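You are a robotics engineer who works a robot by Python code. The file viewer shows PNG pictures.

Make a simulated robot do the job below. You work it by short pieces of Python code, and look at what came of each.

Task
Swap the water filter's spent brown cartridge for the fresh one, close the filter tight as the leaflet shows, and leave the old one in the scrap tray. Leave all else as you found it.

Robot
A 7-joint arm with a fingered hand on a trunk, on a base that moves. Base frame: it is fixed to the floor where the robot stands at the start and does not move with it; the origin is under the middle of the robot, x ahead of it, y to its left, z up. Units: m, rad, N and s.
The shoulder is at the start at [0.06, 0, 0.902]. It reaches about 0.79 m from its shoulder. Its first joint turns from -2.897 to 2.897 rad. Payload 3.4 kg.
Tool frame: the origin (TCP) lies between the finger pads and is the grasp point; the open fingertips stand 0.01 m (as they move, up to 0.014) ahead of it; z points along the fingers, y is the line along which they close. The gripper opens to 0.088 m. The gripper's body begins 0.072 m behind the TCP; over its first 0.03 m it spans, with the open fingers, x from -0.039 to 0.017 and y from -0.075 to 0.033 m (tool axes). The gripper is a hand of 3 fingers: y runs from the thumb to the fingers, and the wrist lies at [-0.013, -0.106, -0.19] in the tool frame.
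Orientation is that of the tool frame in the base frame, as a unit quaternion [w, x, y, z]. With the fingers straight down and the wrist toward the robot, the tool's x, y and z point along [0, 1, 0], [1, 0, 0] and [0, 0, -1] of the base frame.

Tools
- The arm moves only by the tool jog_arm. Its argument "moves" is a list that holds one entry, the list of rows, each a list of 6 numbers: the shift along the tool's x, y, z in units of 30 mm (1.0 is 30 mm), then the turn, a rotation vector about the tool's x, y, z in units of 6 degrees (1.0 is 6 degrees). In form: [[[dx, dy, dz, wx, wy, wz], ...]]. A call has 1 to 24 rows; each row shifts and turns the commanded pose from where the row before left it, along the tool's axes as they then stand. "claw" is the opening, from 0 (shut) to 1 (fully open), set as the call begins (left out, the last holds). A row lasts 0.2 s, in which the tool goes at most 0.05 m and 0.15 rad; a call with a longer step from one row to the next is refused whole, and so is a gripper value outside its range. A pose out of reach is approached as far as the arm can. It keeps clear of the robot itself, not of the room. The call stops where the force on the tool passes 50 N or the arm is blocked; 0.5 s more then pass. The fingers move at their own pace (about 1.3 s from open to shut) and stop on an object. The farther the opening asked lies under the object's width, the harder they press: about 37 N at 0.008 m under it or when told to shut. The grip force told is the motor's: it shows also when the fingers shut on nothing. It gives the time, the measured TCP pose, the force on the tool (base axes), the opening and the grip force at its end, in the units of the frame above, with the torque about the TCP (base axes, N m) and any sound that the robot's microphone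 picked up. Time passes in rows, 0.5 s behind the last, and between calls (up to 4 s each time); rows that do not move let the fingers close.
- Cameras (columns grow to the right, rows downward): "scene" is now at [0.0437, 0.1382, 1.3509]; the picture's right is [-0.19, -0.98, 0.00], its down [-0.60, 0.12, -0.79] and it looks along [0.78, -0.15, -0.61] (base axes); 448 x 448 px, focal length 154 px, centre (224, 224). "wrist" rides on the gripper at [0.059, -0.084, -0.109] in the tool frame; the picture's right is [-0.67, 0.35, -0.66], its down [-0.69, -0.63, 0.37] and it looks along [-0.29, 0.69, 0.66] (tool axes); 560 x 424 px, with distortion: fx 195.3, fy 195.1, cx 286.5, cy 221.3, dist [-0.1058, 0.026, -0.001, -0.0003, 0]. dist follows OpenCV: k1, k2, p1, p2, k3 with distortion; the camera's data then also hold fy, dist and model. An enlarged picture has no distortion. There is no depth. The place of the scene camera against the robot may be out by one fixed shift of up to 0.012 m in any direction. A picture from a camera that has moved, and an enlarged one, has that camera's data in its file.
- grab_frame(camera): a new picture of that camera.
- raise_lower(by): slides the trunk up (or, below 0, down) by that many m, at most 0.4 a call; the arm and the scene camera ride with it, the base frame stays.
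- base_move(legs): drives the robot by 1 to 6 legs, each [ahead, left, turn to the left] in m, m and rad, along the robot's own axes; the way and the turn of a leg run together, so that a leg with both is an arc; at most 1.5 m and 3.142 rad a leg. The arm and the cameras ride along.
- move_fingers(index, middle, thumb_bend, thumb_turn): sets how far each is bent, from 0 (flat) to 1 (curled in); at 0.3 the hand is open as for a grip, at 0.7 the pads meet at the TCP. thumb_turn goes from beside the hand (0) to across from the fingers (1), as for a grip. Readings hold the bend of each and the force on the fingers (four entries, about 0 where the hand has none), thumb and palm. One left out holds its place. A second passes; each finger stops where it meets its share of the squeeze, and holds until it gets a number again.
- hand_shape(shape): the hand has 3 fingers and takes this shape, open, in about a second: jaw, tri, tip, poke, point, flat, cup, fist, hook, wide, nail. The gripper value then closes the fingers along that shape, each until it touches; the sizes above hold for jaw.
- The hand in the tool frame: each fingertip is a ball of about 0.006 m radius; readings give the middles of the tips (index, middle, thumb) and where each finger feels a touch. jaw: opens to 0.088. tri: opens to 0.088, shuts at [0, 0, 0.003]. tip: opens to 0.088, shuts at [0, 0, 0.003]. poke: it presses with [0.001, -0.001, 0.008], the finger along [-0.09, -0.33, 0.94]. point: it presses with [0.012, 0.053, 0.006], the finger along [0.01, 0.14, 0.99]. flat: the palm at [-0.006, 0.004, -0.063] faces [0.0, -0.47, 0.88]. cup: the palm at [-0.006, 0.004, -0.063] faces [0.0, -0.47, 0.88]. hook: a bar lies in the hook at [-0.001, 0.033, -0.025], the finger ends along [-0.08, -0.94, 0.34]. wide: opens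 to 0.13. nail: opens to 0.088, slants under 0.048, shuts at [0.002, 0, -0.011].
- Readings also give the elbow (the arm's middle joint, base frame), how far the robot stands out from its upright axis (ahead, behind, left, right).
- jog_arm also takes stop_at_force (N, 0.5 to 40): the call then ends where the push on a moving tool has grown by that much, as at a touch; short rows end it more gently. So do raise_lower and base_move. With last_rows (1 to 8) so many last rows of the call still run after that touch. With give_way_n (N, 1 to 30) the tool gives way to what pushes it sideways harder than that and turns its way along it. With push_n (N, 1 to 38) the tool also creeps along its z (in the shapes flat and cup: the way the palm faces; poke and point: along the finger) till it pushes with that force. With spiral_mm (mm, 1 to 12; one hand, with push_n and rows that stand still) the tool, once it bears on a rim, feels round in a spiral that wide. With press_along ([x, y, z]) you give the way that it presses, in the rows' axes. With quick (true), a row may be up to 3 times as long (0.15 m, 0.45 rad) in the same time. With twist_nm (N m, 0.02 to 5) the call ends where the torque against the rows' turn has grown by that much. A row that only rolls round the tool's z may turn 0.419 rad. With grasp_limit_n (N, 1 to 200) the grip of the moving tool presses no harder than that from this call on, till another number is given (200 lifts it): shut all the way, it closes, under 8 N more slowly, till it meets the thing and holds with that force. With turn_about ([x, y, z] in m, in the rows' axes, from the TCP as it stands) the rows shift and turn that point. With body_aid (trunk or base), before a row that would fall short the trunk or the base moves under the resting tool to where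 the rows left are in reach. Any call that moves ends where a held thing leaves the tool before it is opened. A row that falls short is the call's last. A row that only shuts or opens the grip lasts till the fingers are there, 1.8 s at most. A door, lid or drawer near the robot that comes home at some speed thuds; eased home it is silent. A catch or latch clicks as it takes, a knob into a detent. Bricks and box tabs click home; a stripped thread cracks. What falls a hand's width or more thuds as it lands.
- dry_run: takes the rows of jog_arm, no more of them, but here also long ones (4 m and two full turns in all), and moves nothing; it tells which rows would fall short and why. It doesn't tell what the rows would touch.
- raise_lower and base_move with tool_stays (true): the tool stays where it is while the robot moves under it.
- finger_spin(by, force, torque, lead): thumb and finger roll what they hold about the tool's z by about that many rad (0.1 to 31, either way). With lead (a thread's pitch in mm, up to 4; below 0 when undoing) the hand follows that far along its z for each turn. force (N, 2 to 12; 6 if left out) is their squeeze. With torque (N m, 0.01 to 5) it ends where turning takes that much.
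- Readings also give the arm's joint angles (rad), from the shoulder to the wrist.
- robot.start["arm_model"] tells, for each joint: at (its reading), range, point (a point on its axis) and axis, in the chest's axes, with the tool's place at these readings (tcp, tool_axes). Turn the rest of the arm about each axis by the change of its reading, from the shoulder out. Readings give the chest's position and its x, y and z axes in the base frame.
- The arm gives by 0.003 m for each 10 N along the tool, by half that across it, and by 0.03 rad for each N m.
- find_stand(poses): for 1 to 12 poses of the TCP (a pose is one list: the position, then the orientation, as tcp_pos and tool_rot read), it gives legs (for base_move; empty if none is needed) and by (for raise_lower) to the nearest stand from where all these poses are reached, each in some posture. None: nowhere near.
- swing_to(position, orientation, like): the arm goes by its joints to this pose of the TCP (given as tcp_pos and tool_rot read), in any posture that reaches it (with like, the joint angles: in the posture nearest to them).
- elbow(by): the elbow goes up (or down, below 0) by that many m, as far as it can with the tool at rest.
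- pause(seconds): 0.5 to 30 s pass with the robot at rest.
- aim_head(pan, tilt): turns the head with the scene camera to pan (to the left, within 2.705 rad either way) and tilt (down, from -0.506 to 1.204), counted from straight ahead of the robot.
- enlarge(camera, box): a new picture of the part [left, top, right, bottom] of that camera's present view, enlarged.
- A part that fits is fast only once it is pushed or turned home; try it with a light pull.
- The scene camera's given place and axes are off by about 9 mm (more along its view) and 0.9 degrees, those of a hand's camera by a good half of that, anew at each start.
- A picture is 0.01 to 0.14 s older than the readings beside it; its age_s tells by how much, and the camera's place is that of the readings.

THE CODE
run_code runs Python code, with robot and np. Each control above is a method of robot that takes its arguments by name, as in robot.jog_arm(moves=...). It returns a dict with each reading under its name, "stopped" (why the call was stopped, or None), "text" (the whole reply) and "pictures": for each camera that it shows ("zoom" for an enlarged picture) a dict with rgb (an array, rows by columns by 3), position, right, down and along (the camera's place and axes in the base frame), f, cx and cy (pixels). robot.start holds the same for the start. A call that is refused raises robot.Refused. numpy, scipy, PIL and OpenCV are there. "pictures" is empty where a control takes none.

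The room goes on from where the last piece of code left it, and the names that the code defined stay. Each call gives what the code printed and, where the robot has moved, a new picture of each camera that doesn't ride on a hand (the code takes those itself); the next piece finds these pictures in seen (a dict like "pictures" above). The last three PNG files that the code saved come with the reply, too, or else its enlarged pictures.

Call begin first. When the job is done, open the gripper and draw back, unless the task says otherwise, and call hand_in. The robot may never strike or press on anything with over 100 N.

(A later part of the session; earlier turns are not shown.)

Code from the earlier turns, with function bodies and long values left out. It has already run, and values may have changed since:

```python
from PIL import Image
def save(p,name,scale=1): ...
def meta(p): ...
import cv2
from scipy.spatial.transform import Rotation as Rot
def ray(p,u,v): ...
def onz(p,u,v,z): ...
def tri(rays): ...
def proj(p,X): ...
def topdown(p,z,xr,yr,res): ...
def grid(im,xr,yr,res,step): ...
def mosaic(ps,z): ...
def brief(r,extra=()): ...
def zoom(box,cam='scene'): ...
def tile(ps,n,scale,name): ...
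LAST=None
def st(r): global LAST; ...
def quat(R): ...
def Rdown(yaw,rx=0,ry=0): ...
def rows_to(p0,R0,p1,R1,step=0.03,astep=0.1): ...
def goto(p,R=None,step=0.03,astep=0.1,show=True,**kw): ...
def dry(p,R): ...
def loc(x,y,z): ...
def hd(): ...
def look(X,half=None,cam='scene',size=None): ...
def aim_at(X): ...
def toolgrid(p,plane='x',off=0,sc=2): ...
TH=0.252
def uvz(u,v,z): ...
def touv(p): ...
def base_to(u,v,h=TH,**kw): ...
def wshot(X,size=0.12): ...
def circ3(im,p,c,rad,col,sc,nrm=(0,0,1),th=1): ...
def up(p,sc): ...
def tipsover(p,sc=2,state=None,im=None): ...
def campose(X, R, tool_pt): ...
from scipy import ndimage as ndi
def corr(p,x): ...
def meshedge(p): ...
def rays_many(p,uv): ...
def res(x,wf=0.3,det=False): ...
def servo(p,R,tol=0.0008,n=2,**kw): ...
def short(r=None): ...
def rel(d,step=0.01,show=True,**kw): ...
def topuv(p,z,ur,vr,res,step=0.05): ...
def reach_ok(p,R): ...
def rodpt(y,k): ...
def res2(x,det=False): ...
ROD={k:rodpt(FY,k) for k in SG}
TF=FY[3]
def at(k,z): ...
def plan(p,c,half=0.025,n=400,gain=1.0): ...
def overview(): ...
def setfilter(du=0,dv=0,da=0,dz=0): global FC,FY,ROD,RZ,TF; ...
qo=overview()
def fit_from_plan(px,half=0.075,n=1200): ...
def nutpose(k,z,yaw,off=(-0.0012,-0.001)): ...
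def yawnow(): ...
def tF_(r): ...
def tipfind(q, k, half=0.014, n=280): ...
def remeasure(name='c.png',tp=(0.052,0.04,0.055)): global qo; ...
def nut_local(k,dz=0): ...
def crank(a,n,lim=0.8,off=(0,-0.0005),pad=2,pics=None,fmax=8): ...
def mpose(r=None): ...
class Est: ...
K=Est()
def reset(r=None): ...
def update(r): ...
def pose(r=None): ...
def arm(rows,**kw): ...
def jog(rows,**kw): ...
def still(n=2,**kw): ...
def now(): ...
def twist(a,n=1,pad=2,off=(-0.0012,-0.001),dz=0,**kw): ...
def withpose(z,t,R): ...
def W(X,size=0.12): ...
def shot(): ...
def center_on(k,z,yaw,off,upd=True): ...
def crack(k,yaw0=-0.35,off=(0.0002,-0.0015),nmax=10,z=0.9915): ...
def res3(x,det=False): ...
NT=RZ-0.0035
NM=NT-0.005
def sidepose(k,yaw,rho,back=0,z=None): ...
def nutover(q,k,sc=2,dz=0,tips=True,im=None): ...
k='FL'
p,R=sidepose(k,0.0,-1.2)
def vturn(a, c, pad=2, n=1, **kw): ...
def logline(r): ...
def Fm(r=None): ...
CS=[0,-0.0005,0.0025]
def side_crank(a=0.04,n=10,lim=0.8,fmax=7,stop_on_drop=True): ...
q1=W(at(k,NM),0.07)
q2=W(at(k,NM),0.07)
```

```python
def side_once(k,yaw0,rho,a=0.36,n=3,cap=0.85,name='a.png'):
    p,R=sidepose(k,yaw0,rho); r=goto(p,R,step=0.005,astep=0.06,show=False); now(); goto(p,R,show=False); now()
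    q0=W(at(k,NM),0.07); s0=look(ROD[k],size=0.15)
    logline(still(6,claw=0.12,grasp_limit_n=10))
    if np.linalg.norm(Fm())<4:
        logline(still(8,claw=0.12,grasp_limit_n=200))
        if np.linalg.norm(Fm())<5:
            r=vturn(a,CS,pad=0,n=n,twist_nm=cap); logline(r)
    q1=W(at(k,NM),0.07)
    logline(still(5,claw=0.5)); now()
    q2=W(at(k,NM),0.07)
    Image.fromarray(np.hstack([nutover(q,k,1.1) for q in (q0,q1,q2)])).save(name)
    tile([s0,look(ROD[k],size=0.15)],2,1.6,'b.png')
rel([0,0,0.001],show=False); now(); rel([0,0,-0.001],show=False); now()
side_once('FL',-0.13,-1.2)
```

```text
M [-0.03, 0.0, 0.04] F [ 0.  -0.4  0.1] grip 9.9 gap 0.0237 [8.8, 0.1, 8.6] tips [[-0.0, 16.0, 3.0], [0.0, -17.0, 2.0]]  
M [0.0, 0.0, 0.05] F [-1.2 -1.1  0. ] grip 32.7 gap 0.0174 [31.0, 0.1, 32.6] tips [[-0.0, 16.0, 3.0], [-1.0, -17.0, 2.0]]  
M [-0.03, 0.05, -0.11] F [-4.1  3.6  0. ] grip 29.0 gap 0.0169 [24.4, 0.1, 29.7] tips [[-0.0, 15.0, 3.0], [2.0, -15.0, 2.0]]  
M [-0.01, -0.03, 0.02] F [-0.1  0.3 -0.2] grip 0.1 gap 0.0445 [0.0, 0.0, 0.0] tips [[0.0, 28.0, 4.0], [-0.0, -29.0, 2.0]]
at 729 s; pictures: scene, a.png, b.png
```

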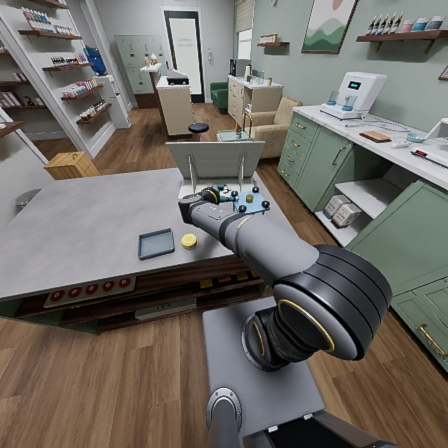

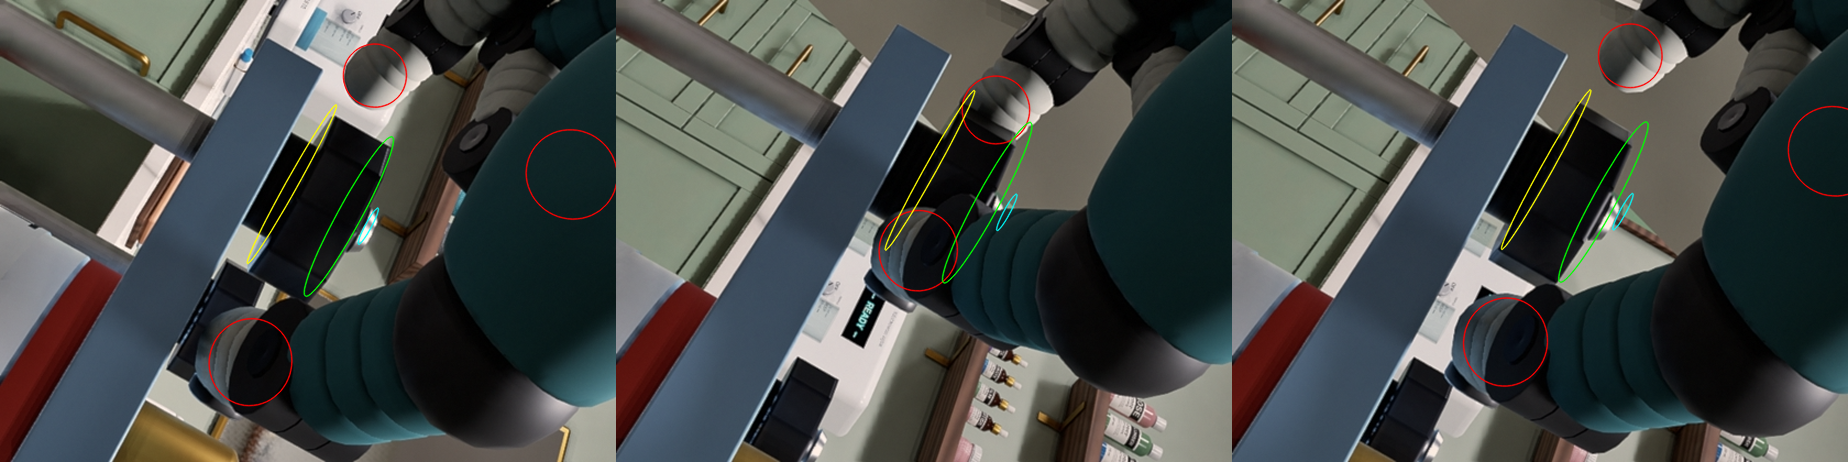

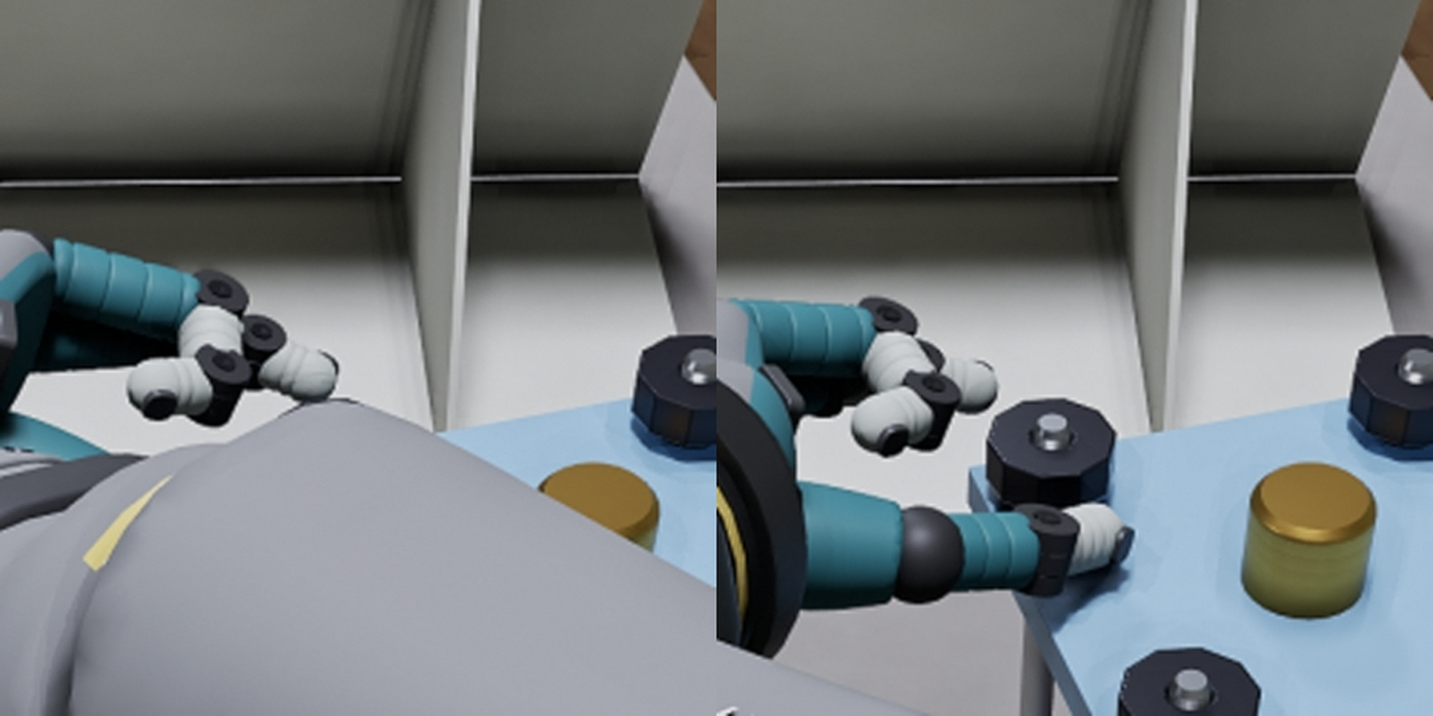

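```python
def nutphase(q,k,z=None,half=0.02,n=400):
    c=at(k,z or NT); cu=touv(c); im=topuv(q,cu[2],(cu[0]-half,cu[0]+half),(cu[1]-half,cu[1]+half),2*half/n,step=None)[:n,:n]
    g=ndi.gaussian_filter(np.log(im.astype(float).mean(-1)+15),1.5); gy,gx=np.gradient(g); s_=2*half/n
    def score(x):
        tot=0; ts=np.linspace(-0.8,0.8,9)
        for j in range(10):
            a=x[2]+np.pi/10+j*np.pi/5; nx,ny=-np.sin(a),-np.cos(a)
            px=n/2+x[0]+nx*x[3]-ny*ts*x[3]*0.325; py=n/2+x[1]+ny*x[3]+nx*ts*x[3]*0.325
            d=ndi.map_coordinates(gx,[py,px],order=1)*nx+ndi.map_coordinates(gy,[py,px],order=1)*ny
            tot+=np.sqrt(np.clip(d,0,None)).sum()
        return -tot
    from scipy.optimize import minimize
    best=min((minimize(score,[dx,dy,a,0.0131/s_],method='Nelder-Mead',options={'initial_simplex':np.array([dx,dy,a,0.0131/s_])+np.vstack([np.zeros(4),np.diag([4,4,0.08,2])]),'maxfev':150}) for a in np.arange(4)*np.pi/20 for dx,dy in [(0,0),(0,-8),(0,8)]),key=lambda r:r.fun)
    x=best.x; im=np.ascontiguousarray((255*(im/255.)**0.6).astype(np.uint8)); Rr=x[3]/np.cos(np.pi/10)
    pts=np.array([[n/2+x[0]-Rr*np.sin(x[2]+j*np.pi/5),n/2+x[1]-Rr*np.cos(x[2]+j*np.pi/5)] for j in range(10)]); cv2.polylines(im,[pts.round().astype(np.int32)],True,(255,0,0),1)
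    return np.degrees(x[2]),x[3]*s_,c+uvz(-x[1]*s_,-x[0]*s_,0),im
def phases(name='c.png'):
    o={k:nutphase(qo,k) for k in ['NL','FL','FR','NR']}
    print({k:(round((v[0]-np.degrees(TF-TH))%36,1),round(v[1],4)) for k,v in o.items()}); tile([{'rgb':v[3]} for v in o.values()],4,0.9,name)
def leave_side(k,rho):
    t,R=pose(); rel(R.apply([0,0,-0.07]),show=False); rel([0,0,0.03],show=False)
    goto(pose()[0],Rdown(TH),show=False); rel([0,0,0.003],show=False); now(); rel([0,0,-0.003],show=False); now()
leave_side('FL',-1.2)
remeasure(); phases()
```

```text
resid mm 0.31 shift [0.0001 0.0001 0.    ] 0.001
filter [ 0.6615 -0.1554  0.9991] 0.31775227730233996
from start [-0.0163  0.0194  0.    ] 4.0
{'NL': (np.float64(6.9), np.float64(0.0133)), 'FL': (np.float64(8.0), np.float64(0.0134)), 'FR': (np.float64(8.1), np.float64(0.0134)), 'NR': (np.float64(16.7), np.float64(0.0132))}
at 740 s; pictures: scene, c.png
```

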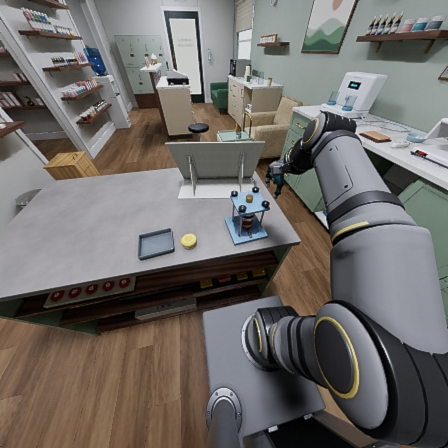

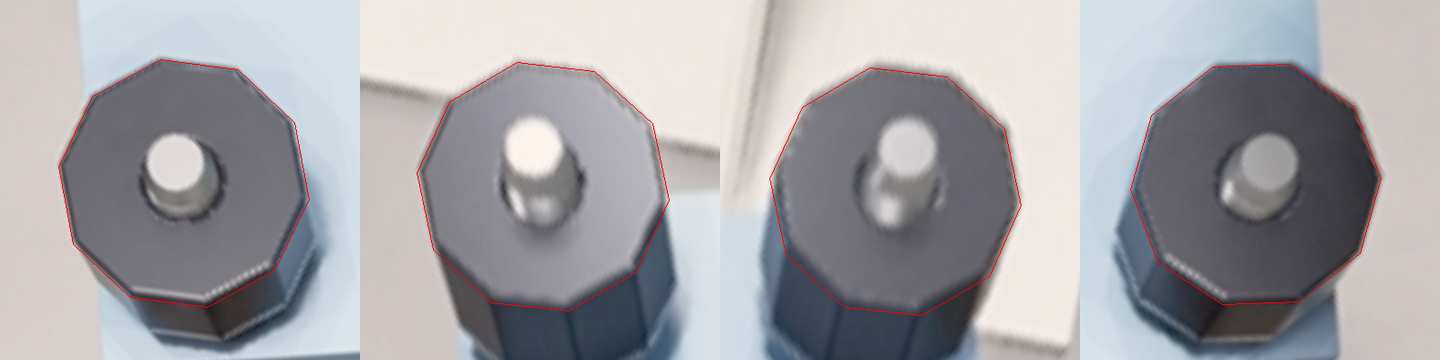

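```python
k='NR'
p,R=nutpose(k,1.025,0,off=(0,-0.0005)); goto(p,R,show=False); now()
q0=center_on(k,NM+0.003,0,(0,-0.0005))
r=st(robot.finger_spin(by=-3.0,force=8)); short(r)
still(3,claw=0.5); now()
q1=W(pose()[0],0.07)
Image.fromarray(np.hstack([nutover(q,k,1.5) for q in (q0,q1)])).save('a.png')
print(nutphase(q0,k)[:2],nutphase(q1,k)[:2])
```

```text
rod in tool [-1.   0.8 -6. ] z 0.9931 vs model [ 1.2 -0.9]
  rod in tool [-0.  -0.2 -6. ] z 0.9931 vs model [ 1.2 -0.8]
t752 uvz [ 0.6238 -0.2008  0.9931] rot [ 0.002  0.    -0.   ] F [-0.5, 0.2, -0.1] M [-0.02, -0.02, 0.03] gap 0.0273 grip 0.1 ff [0.0, 0.0, 0.1, 0.0, 0.3, 0.1]
   >> mean force: [0.98, 0.33, 0.28]
   >> touch: [-, -, [-0.003, -0.0148, 0.0018]]
   >> fingers rolled: -1.012
   >> strokes: 2
   >> stopped: it turns too hard, or the strokes slip, at about 0.26 N m
(np.float64(19.569530540955373), np.float64(0.013499196874286648)) (np.float64(19.034238241202505), np.float64(0.013370546675637134))
at 754 s; pictures: scene, a.png
```

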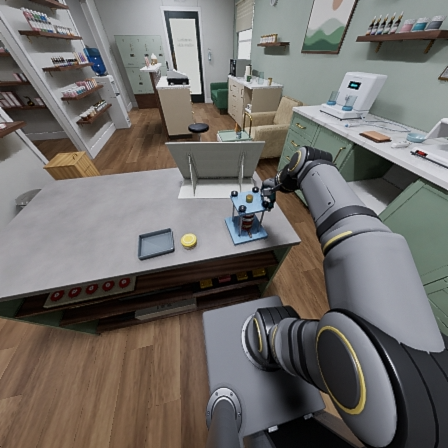

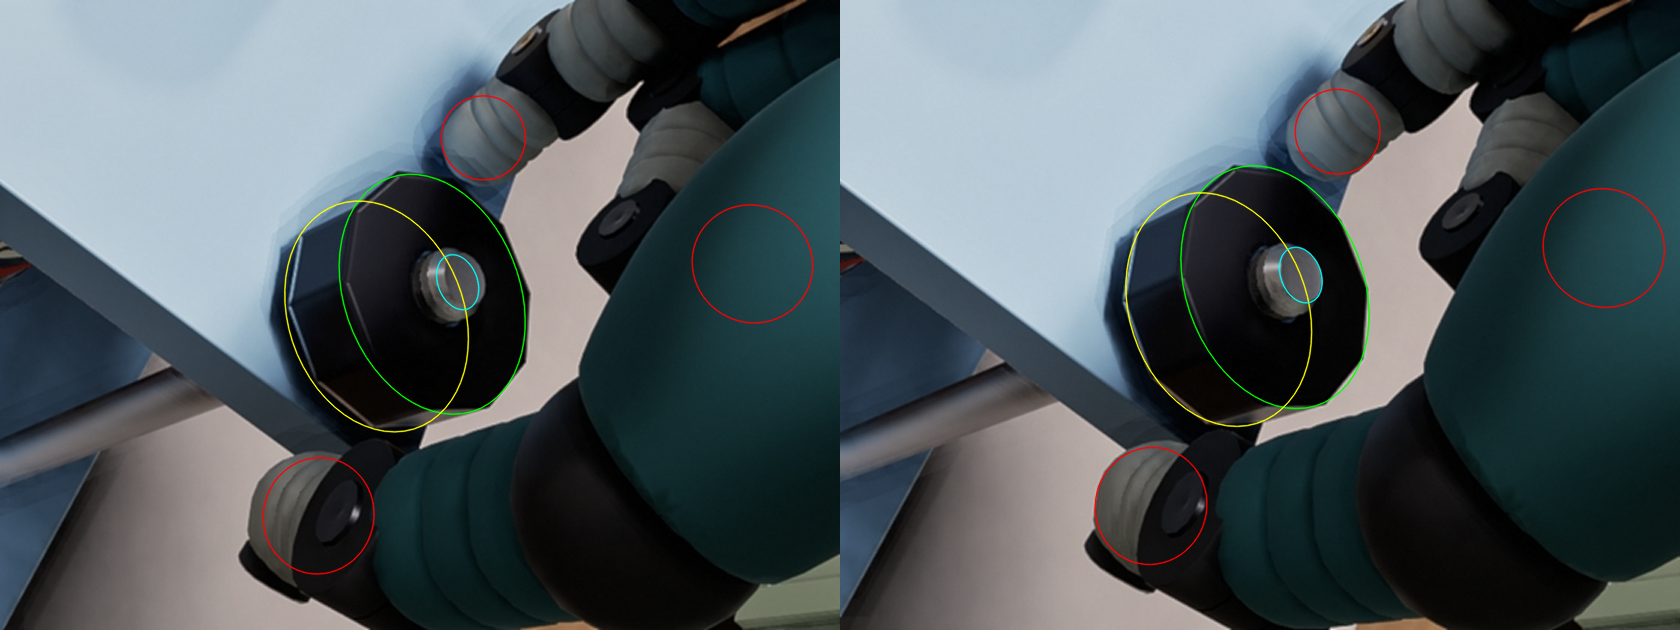

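```python
rel([0,0,0.03],show=False)
k='FR'
p,R=nutpose(k,1.025,0,off=(0,-0.0005)); goto(p,R,show=False); now()
q0=center_on(k,NM+0.003,0,(0,-0.0005))
r=st(robot.finger_spin(by=0.9,force=12)); short(r)
still(3,claw=0.5); now()
q1=W(pose()[0],0.07)
a,b=nutphase(q0,k),nutphase(q1,k); print(a[:2],b[:2]); tile([{'rgb':a[3]},{'rgb':b[3]}],2,1,'a.png')
rel([0,0,0.03],show=False);
```

```text
rod in tool [ 0.1 -1.7 -5.1] z 0.9941 vs model [-0.7  0.1]
  rod in tool [-0.1 -0.7 -5.3] z 0.9939 vs model [-0.8 -0. ]
t768 uvz [ 0.7061 -0.1944  0.9939] rot [ 0.001 -0.    -0.   ] F [0.5, -0.1, -1.0] M [0.0, 0.01, -0.02] gap 0.0319 grip 0.1 ff [0.1, 0.1, 0.0, 0.0, 0.0, 0.0]
   >> mean force: [0.75, -0.01, 0.2]
   >> fingers rolled: 0.681
   >> strokes: 2
   >> stopped: it turns too hard, or the strokes slip, at about 0.31 N m
(np.float64(9.487616800740767), np.float64(0.013181197886340541)) (np.float64(9.673748855595157), np.float64(0.013213679227442283))
at 771 s; pictures: scene, a.png
```

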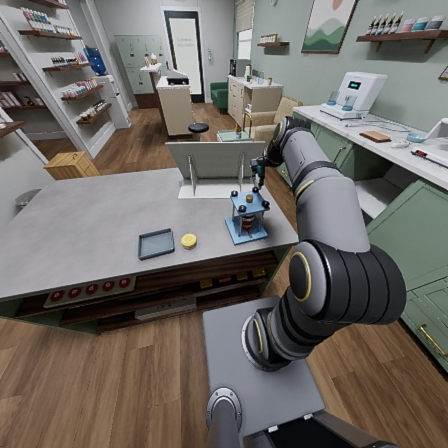

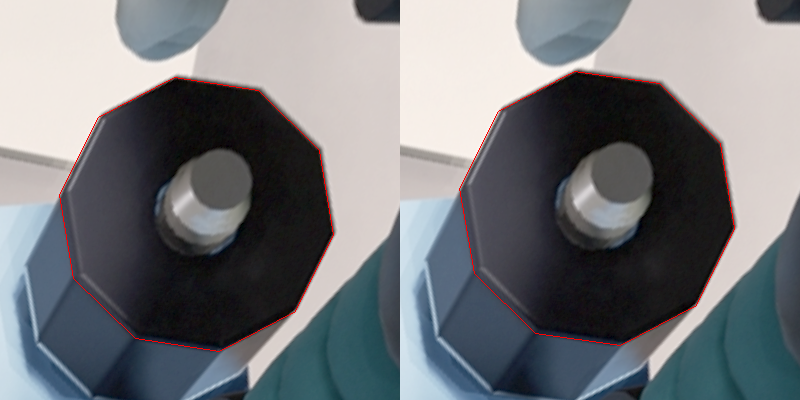

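```python
k='NR'
p,R=nutpose(k,1.025,0,off=(0,-0.0005)); goto(p,R,show=False); now()
q0=center_on(k,NM+0.003,0,(0,-0.0005)); ims=[]
a=nutphase(q0,k); print(a[0]); ims.append({'rgb':a[3]})
for i in range(2):
    r=st(robot.finger_spin(by=-0.3,force=12)); short(r)
    still(3,claw=0.5); now()
    a=nutphase(W(pose()[0],0.07),k); print(a[0]); ims.append({'rgb':a[3]})
tile(ims,3,1,'a.png')
```

```text
rod in tool [ 0.3 -0.2 -5.5] z 0.9936 vs model [ 0.1 -0.1]
19.48079729300321
t780 uvz [ 0.6227 -0.2004  0.9936] rot [-0. -0.  0.] F [-0.2, -0.4, 0.5] M [0.02, -0.01, -0.02] gap 0.0258 grip 0.1 ff [0.0, 0.0, 0.1, 0.0, 0.1, 0.1]
   >> mean force: [1.62, 0.32, 0.43]
   >> fingers rolled: -0.384
   >> strokes: 1
19.307813068982952
t788 uvz [ 0.6227 -0.2004  0.9936] rot [-0. -0.  0.] F [0.0, 0.1, 1.4] M [-0.02, 0.02, 0.02] gap 0.0312 grip 0.1 ff [0.1, 0.0, 0.1, 0.0, 0.0, 0.0]
   >> mean force: [1.0, 0.58, 0.44]
   >> fingers rolled: -0.279
   >> strokes: 1
19.40672013837697
at 789 s; pictures: scene, a.png
```

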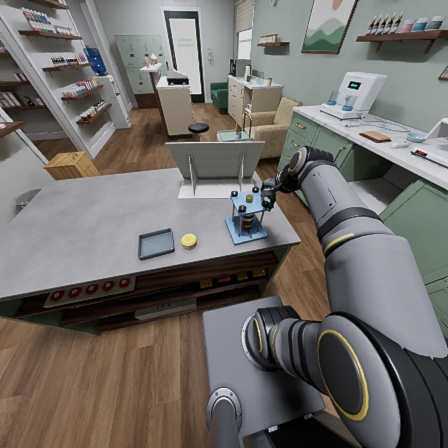

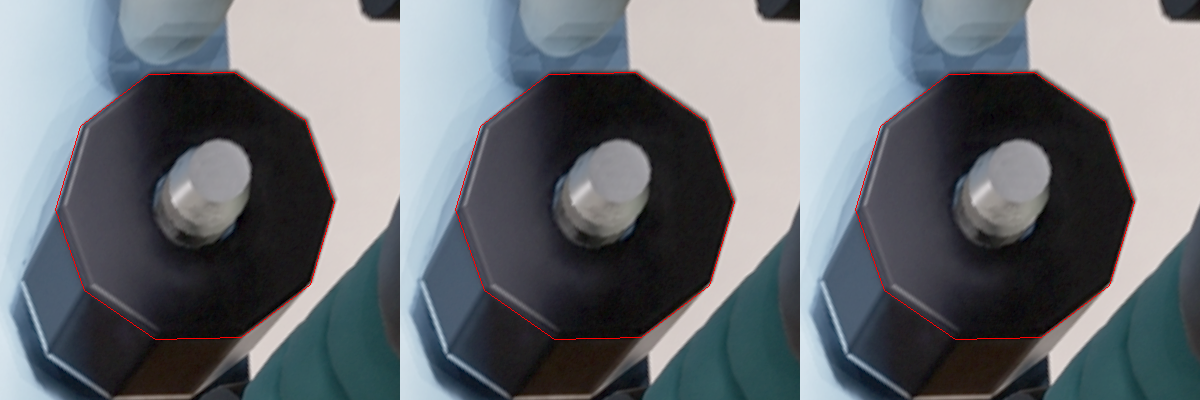

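```python
def update(r):
    p,R=mpose(r)
    f=np.linalg.norm(r.get('mean force') or r['ft_force']); fresh=np.linalg.norm(p-K.last[0])>0.00035
    if fresh and f<2.2:
        if np.linalg.norm(p-K.p)>0.005 or (K.R.inv()*R).magnitude()>0.04: print('   (estimate reset)',(p-K.p).round(4)); reset(r); return
        g=K.P/(K.P+0.7**2); K.p=K.p+g*(p-K.p); K.P*=1-g
        g=K.Q/(K.Q+3.0**2); K.R=K.R*Rot.from_rotvec(g*(K.R.inv()*R).as_rotvec()); K.Q*=1-g
    K.last=(p,R)
def settle(n=2):
    for i in range(n):
        rel([0,0,0.002],show=False); now(); rel([0,0,-0.002],show=False); now()
rel([0,0,0.045],show=False)
goto(uvz(0.62,-0.04,1.04),Rdown(TH),show=False)
k='NL'; yaw0=np.radians(11-18+3)
p,R=sidepose(k,yaw0,-1.2,back=0.07)
if reach_ok(p,R): goto(p,R,show=False); now()
p,R=sidepose(k,yaw0,-1.2,back=0.025); goto(p,R,step=0.01,show=False); now(); settle(1)
p,R=sidepose(k,yaw0,-1.2); goto(p,R,step=0.005,stop_at_force=4,show=False); now(); goto(p,R,show=False); now(); short()
q0=W(at(k,NM),0.07); Image.fromarray(nutover(q0,k,2)).save('a.png'); print(LAST['joint angles'])
```

```text
t804 uvz [ 0.6175 -0.1139  0.9915] rot [ 0.042 -1.199  0.061] F [0.6, 0.0, 0.0] M [0.02, 0.0, 0.0] gap 0.043 grip 0.0 ff [0.0, 0.1, 0.0, 0.1, 0.1, 0.0]
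   >> mean force: [0.57, 0.0, 0.04]
[0.291, -0.199, 0.857, 2.101, -1.18, 1.351, 0.583]
at 804 s; pictures: scene, a.png
```

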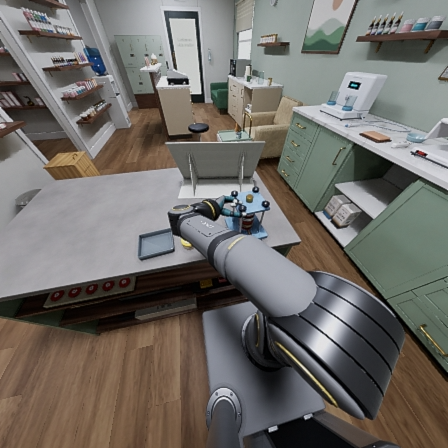

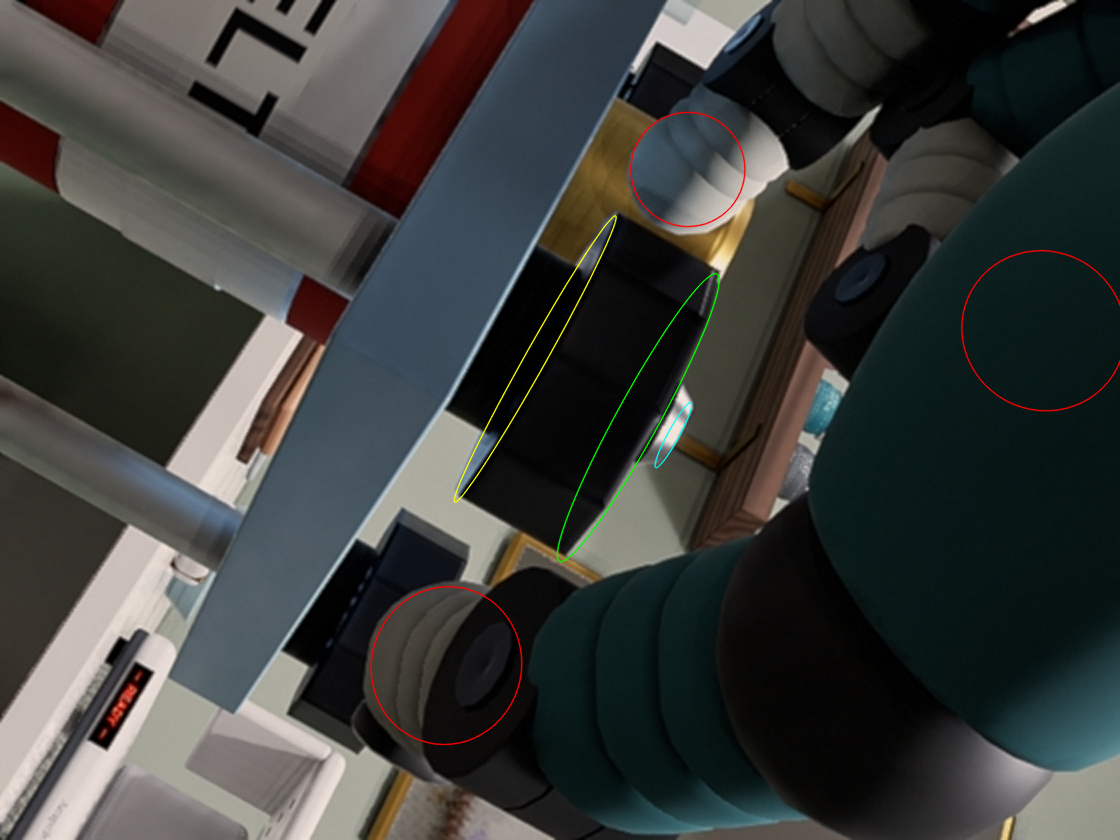

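```python
def side_turn(k,a=0.44,n=3,cap=0.9,claw=0.03,**kw):
    logline(still(6,claw=claw,grasp_limit_n=10))
    if np.linalg.norm(Fm())<4:
        logline(still(7,claw=claw,grasp_limit_n=200))
        if np.linalg.norm(Fm())<5:
            r=vturn(a,CS,pad=0,n=n,twist_nm=cap,**kw); logline(r)
    q1=W(at(k,NM),0.07)
    logline(still(5,claw=0.5)); now()
    q2=W(at(k,NM),0.07)
    return q1,q2
q1,q2=side_turn(k)
Image.fromarray(np.hstack([nutover(q,k,1.1) for q in (q0,q1,q2)])).save('a.png')
def unside():
    t,R=pose(); rel(R.apply([0,0,-0.06]),step=0.02,show=False); rel([0,0,0.035],step=0.02,show=False)
    goto(pose()[0],Rdown(TH),show=False); now()
unside(); remeasure(); phases()
```

```text
M [0.0, -0.01, 0.02] F [ 0.4 -0.4  0.1] grip 9.7 gap 0.0232 [9.2, 0.1, 8.3] tips [[-0.0, 16.0, 3.0], [-0.0, -18.0, 2.0]]  
M [-0.02, 0.05, 0.0] F [-0.9 -0.3 -0. ] grip 37.0 gap 0.0179 [32.2, 0.0, 33.7] tips [[-1.0, 16.0, 3.0], [0.0, -16.0, 2.0]]  
M [-0.05, 0.1, -0.32] F [-8.7 -0.4  4. ] grip 37.1 gap 0.0188 [31.6, 0.0, 28.7] tips [[-0.0, 18.0, 3.0], [2.0, -14.0, 2.0]]  
M [0.03, -0.01, -0.01] F [ 0.1 -0.   0.1] grip 0.1 gap 0.0448 [0.0, 0.0, 0.1] tips [[0.0, 28.0, 3.0], [0.0, -28.0, 3.0]]  
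resid mm 0.34 shift [ 0.001  -0.0001  0.    ] -0.001
filter [ 0.6625 -0.1555  0.9991] 0.31701840124601843
from start [-0.0153  0.0192  0.    ] 4.0
{'NL': (np.float64(20.1), np.float64(0.0134)), 'FL': (np.float64(5.9), np.float64(0.0135)), 'FR': (np.float64(6.6), np.float64(0.0135)), 'NR': (np.float64(16.9), np.float64(0.0133))}
at 821 s; pictures: scene, a.png, c.png
```

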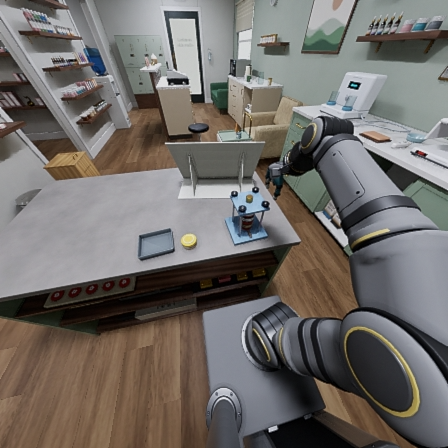

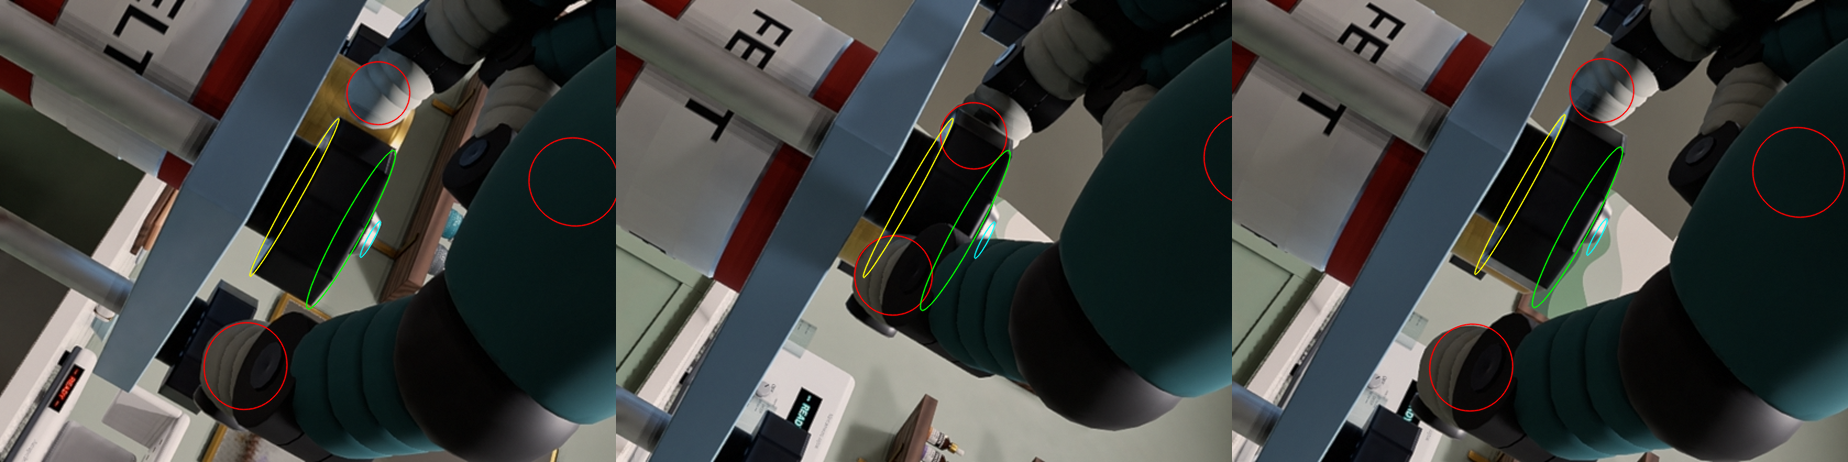

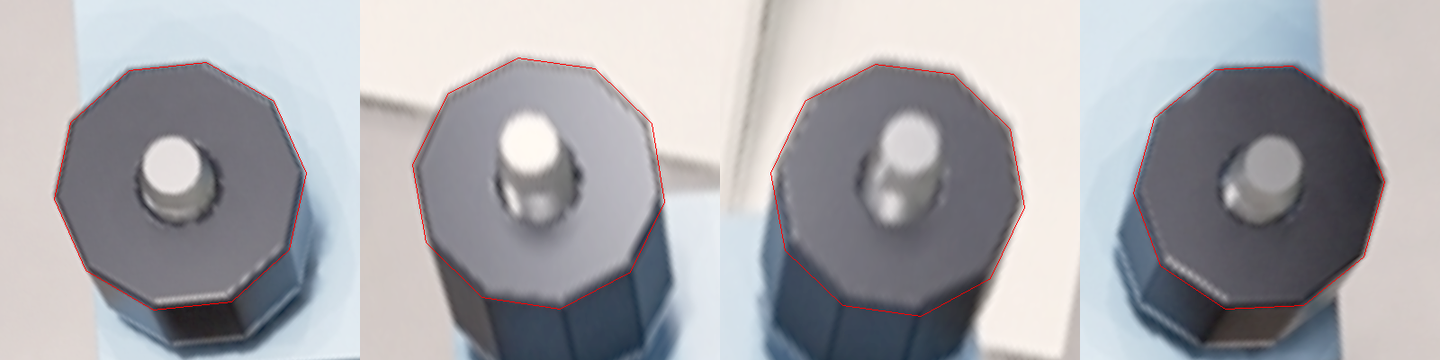

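```python
PH={'NL':20.1,'FL':6.5,'FR':6.8,'NR':16.8}
def side_in(k,yaw0,rho):
    p,R=sidepose(k,yaw0,rho,back=0.07)
    pre=p.copy(); pre[2]=1.045
    if not (pose()[1].inv()*R).magnitude()<0.9:
        t=pose()[0]
        if t[2]<1.04: rel([0,0,1.045-t[2]],show=False)
        goto(pre,pose()[1],show=False)
    if not reach_ok(p,R): raise RuntimeError('reach')
    goto(pre,R,show=False); goto(p,R,show=False); now()
    p,R=sidepose(k,yaw0,rho,back=0.025); goto(p,R,step=0.01,show=False); now(); settle(1)
    p,R=sidepose(k,yaw0,rho); r=goto(p,R,step=0.005,stop_at_force=4,show=False)
    if r['stopped']: short(r); raise RuntimeError('touch')
    now(); goto(p,R,show=False); now(); short()
    return W(at(k,NM),0.07)
def start_yaw(k,near,lead=3):
    a=PH[k]+np.degrees(TF-TH)-18+lead; a+=36*np.round((near-a)/36); return np.radians(a)
k='NL'; y0=start_yaw(k,-25); print(np.degrees(y0))
q0=side_in(k,y0,-1.2)
q1,q2=side_turn(k,a=0.74,n=5)
Image.fromarray(np.hstack([nutover(q,k,1.1) for q in (q0,q1,q2)])).save('a.png')
unside(); remeasure(); phases()
```

```text
-27.17472001791501
t835 uvz [ 0.6195 -0.1147  0.9912] rot [ 0.284 -1.176  0.416] F [-0.2, 0.7, -0.1] M [0.03, 0.0, 0.0] gap 0.0448 grip 0.0 ff [0.0, 0.0, 0.0, 0.0, 0.0, 0.0]
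   >> mean force: [0.14, 0.12, -0.19]
M [-0.03, -0.04, 0.01] F [-0.3  0.1  0.2] grip 10.0 gap 0.0208 [9.2, 0.0, 9.9] tips [[1.0, 16.0, 3.0], [1.0, -19.0, 4.0]]  
M [-0.01, 0.0, 0.11] F [-2.4 -0.   0.3] grip 36.8 gap 0.0168 [33.5, 0.0, 36.2] tips [[1.0, 15.0, 3.0], [-0.0, -17.0, 2.0]]  
M [0.0, 0.03, -0.15] F [-1.8 -4.4  1.4] grip 37.3 gap 0.0191 [30.5, 0.0, 32.6] tips [[0.0, 16.0, 4.0], [3.0, -13.0, 1.0]]  
M [0.0, -0.02, 0.02] F [-0.6  0.1  0.1] grip 0.0 gap 0.0439 [0.0, 0.0, 0.0] tips [[-1.0, 28.0, 3.0], [0.0, -29.0, 2.0]]  
resid mm 0.1 shift [-0.0018  0.0004  0.    ] 0.001
filter [ 0.6608 -0.1551  0.9991] 0.31828463159221404
from start [-0.0171  0.0197  0.    ] 4.1
{'NL': (np.float64(10.4), np.float64(0.0133)), 'FL': (np.float64(7.0), np.float64(0.0134)), 'FR': (np.float64(7.7), np.float64(0.0134)), 'NR': (np.float64(16.8), np.float64(0.0132))}
at 852 s; pictures: scene, a.png, c.png
```

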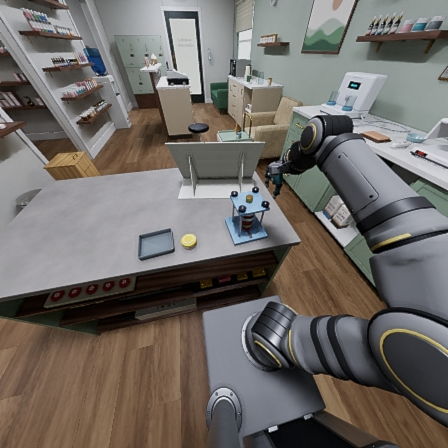

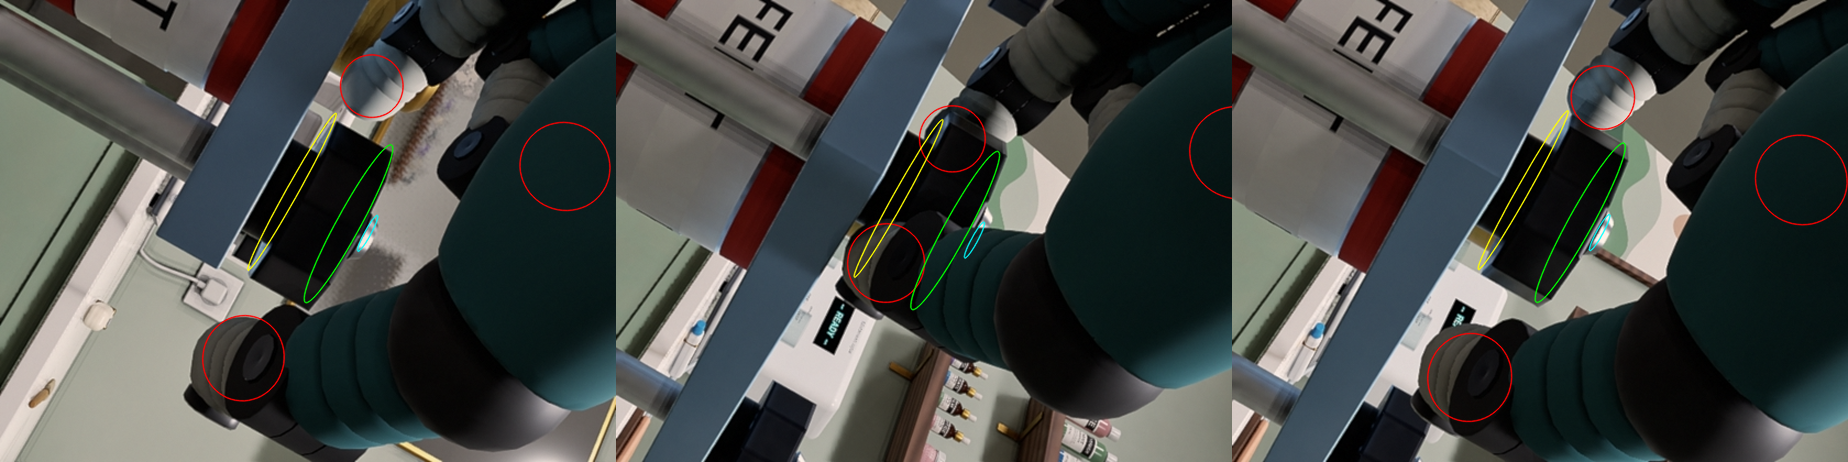

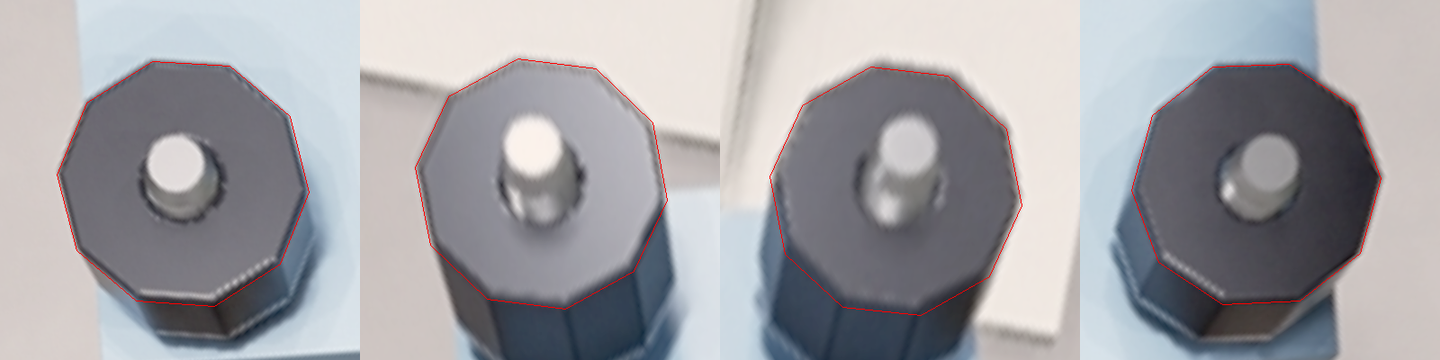

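```python
def top_in(k,z=None,yaw=0,off=(0,-0.0005)):
    t=pose()[0]
    if t[2]<1.02: rel([0,0,1.025-t[2]],show=False)
    p,R=nutpose(k,1.025,yaw,off=off); goto(p,R,show=False); now()
    return center_on(k,z or NM+0.003,yaw,off)
k='NL'; q0=top_in(k); ims=[]
a=nutphase(q0,k); print(a[0]); ims.append({'rgb':a[3]})
r=st(robot.finger_spin(by=-1.5,force=12)); short(r)
still(3,claw=0.5); now()
a=nutphase(W(pose()[0],0.07),k); print(a[0]); ims.append({'rgb':a[3]})
tile(ims,2,1,'a.png')
```

```text
rod in tool [ 1.5 -3.  -5.3] z 0.9938 vs model [-3.   1.8]
  rod in tool [ 1.1 -1.6 -5.7] z 0.9934 vs model [-3.7  2.7]
  rod in tool [ 0.2 -0.1 -5.8] z 0.9933 vs model [-3.1  2.7]
13.882606174599823
t870 uvz [ 0.6131 -0.1135  0.9933] rot [-0.002 -0.001 -0.001] F [0.2, -0.3, -0.8] M [-0.01, -0.01, -0.02] gap 0.0327 grip 0.1 ff [0.0, 0.0, 0.0, 0.0, 0.0, 0.1]
   >> mean force: [0.02, 0.7, 0.54]
   >> fingers rolled: -1.536
   >> strokes: 4
-3.679855047763844
at 872 s; pictures: scene, a.png
```

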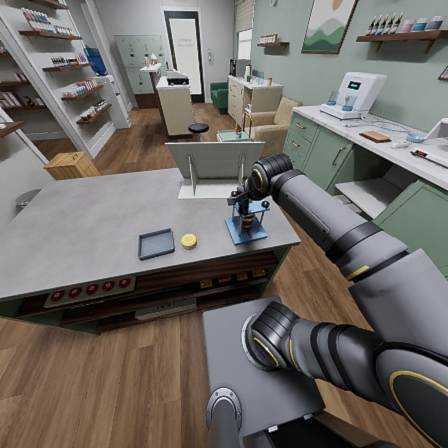

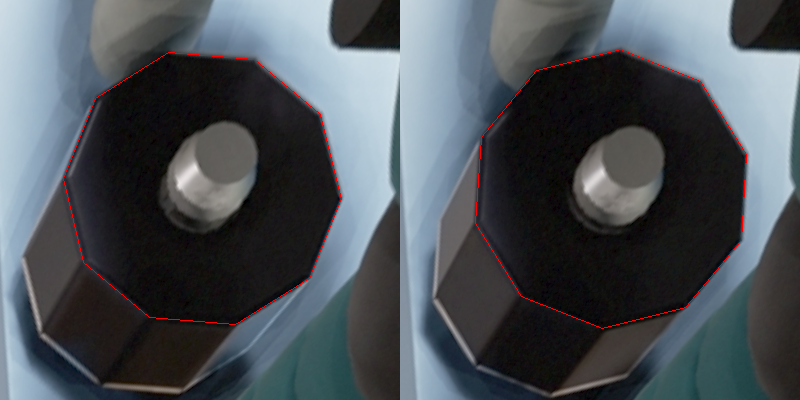

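```python
def tipfind(q,k,half=0.014,n=280):
    cu=touv(ROD[k]); im=topuv(q,cu[2],(cu[0]-half,cu[0]+half),(cu[1]-half,cu[1]+half),2*half/n,step=None)[:n,:n]
    g=ndi.gaussian_filter(np.log(im.astype(float).mean(-1)+15),1.5); gy,gx=np.gradient(g)
    s_=2*half/n; rr=0.0031/s_; sc=np.zeros_like(g)
    for t in np.linspace(0,2*np.pi,48,endpoint=False):
        d=gx*np.cos(t)+gy*np.sin(t); d=np.sqrt(np.clip(np.abs(d),0,0.08))*np.where(d<0,1,0.8)
        sc+=ndi.shift(d,(-rr*np.sin(t),-rr*np.cos(t)),order=1)/48
    yy,xx=np.mgrid[-int(rr):int(rr)+1,-int(rr):int(rr)+1]; ker=((xx**2+yy**2)<(0.78*rr)**2).astype(np.float32); ker/=ker.sum()
    sc-=1.5*cv2.filter2D(np.sqrt(np.hypot(gx,gy)).astype(np.float32),-1,ker)
    m=int(rr); sc[:m]=-9; sc[-m:]=-9; sc[:,:m]=-9; sc[:,-m:]=-9
    b,a=np.unravel_index(sc.argmax(),sc.shape)
    im=np.ascontiguousarray(im); cv2.circle(im,(int(a),int(b)),int(rr),(255,0,0),1)
    return ROD[k]+uvz((n/2-b)*s_,(n/2-a)*s_,0),im
print(touv(tipfind(q0,'NL',0.008,160)[0]-ROD['NL'])*1000)
rel([0,0,0.05],show=False); remeasure(); phases()
k='FL'; PH['FL']=7.0; y0=start_yaw(k,-35); print(np.degrees(y0))
q0=side_in(k,y0,-1.2)
q1,q2=side_turn(k,a=1.03,n=7)
Image.fromarray(np.hstack([nutover(q,k,1.1) for q in (q0,q1,q2)])).save('a.png')
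unside(); remeasure('b.png'); phases()
```

```text
[ 1.6 -0.5  0. ]
resid mm 0.27 shift [ 0.0015 -0.0001  0.    ] -0.005
filter [ 0.6622 -0.1552  0.9991] 0.3130436503006256
from start [-0.0156  0.0196  0.    ] 3.8
{'NL': (np.float64(28.9), np.float64(0.0133)), 'FL': (np.float64(5.8), np.float64(0.0134)), 'FR': (np.float64(8.2), np.float64(0.0133)), 'NR': (np.float64(16.2), np.float64(0.0132))}
-40.502456471701656
would fall short: row 5 (row 5: joint 6 at its end (1 is at the shoulder); short by 0.004 m and 0.209 rad; the last pose is in reach with the trunk moved by 0.05 m; with body_aid the robot looks for a place from which the rows are in reach)
fingertips at the last pose, as now bent (base frame): [[0.761, 0.113, 1.016], [0.75, 0.16, 1.038], [0.71, 0.138, 1.016]]
Traceback (most recent call last):
  File "code74", line 17, in <module>
    q0=side_in(k,y0,-1.2)
  File "code72", line 9, in side_in
    if not reach_ok(p,R): raise RuntimeError('reach')
                          ^^^^^^^^^^^^^^^^^^^^^^^^^^^
RuntimeError: reach
at 877 s; pictures: scene, c.png
```

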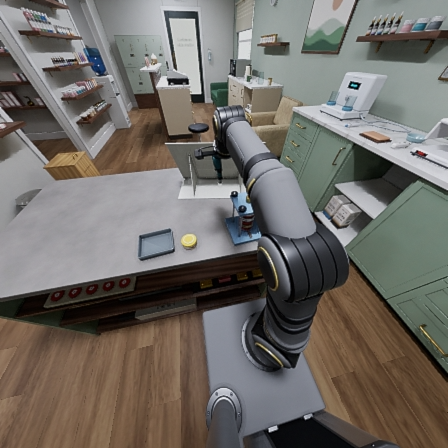

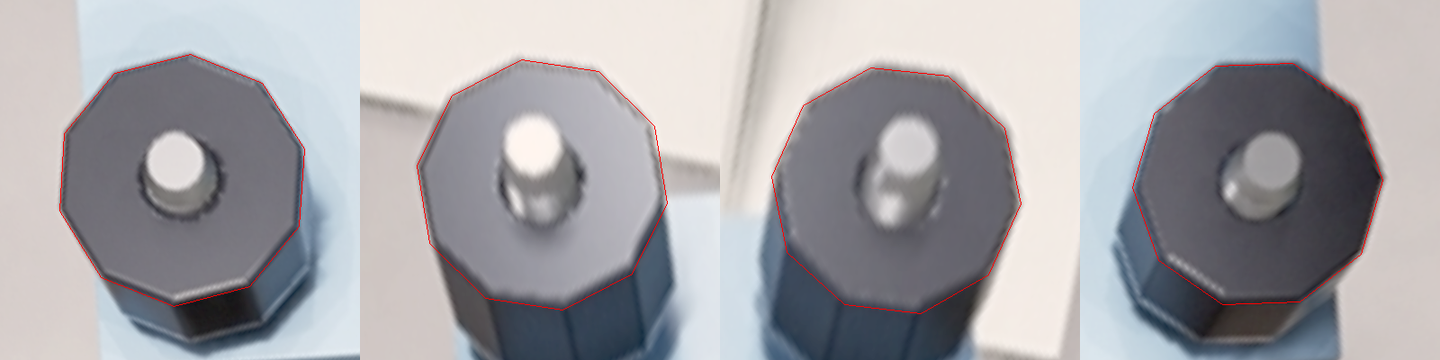

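```python
y0=start_yaw(k,-5); print(np.degrees(y0))
q0=side_in(k,y0,-1.2)
q1,q2=side_turn(k,a=0.59,n=4)
Image.fromarray(np.hstack([nutover(q,k,1.1) for q in (q0,q1,q2)])).save('a.png')
unside(); remeasure('b.png'); phases()
```

```text
-4.502456471701656
t890 uvz [ 0.7022 -0.1084  0.9915] rot [ 0.047 -1.199  0.069] F [1.3, 0.6, 0.6] M [-0.02, 0.02, 0.03] gap 0.0426 grip 0.0 ff [0.0, 0.0, 0.1, 0.0, 0.1, 0.1]
   >> mean force: [0.03, -0.14, 0.04]
M [0.01, -0.02, 0.01] F [-0.1 -0.1  0.1] grip 9.9 gap 0.0199 [9.4, 0.1, 9.3] tips [[-0.0, 15.0, 3.0], [0.0, -20.0, 4.0]]  
M [-0.02, 0.03, 0.05] F [-1.4 -0.3  0.2] grip 37.3 gap 0.0154 [32.8, 0.1, 35.1] tips [[1.0, 14.0, 3.0], [0.0, -18.0, 2.0]]  
M [-0.08, 0.16, -0.33] F [-9.6  4.2  1.1] grip 37.3 gap 0.0179 [28.5, 0.0, 39.7] tips [[0.0, 15.0, 3.0], [4.0, -15.0, 1.0]]  
   (estimate reset) [-0.0049  0.0016  0.0022]
M [-0.01, 0.01, 0.01] F [-0.1  0.3 -0.3] grip 0.0 gap 0.0442 [0.0, 0.1, 0.0] tips [[-1.0, 28.0, 3.0], [-1.0, -29.0, 2.0]]  
   (estimate reset) [ 0.0041 -0.0027 -0.0028]
resid mm 0.46 shift [-0.0014 -0.0005  0.    ] 0.006
filter [ 0.6609 -0.1557  0.9991] 0.3188892740205523
from start [-0.017   0.0191  0.    ] 4.1
{'NL': (np.float64(28.6), np.float64(0.0132)), 'FL': (np.float64(11.0), np.float64(0.0134)), 'FR': (np.float64(5.0), np.float64(0.0133)), 'NR': (np.float64(16.5), np.float64(0.0132))}
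at 907 s; pictures: scene, a.png, b.png, c.png
```

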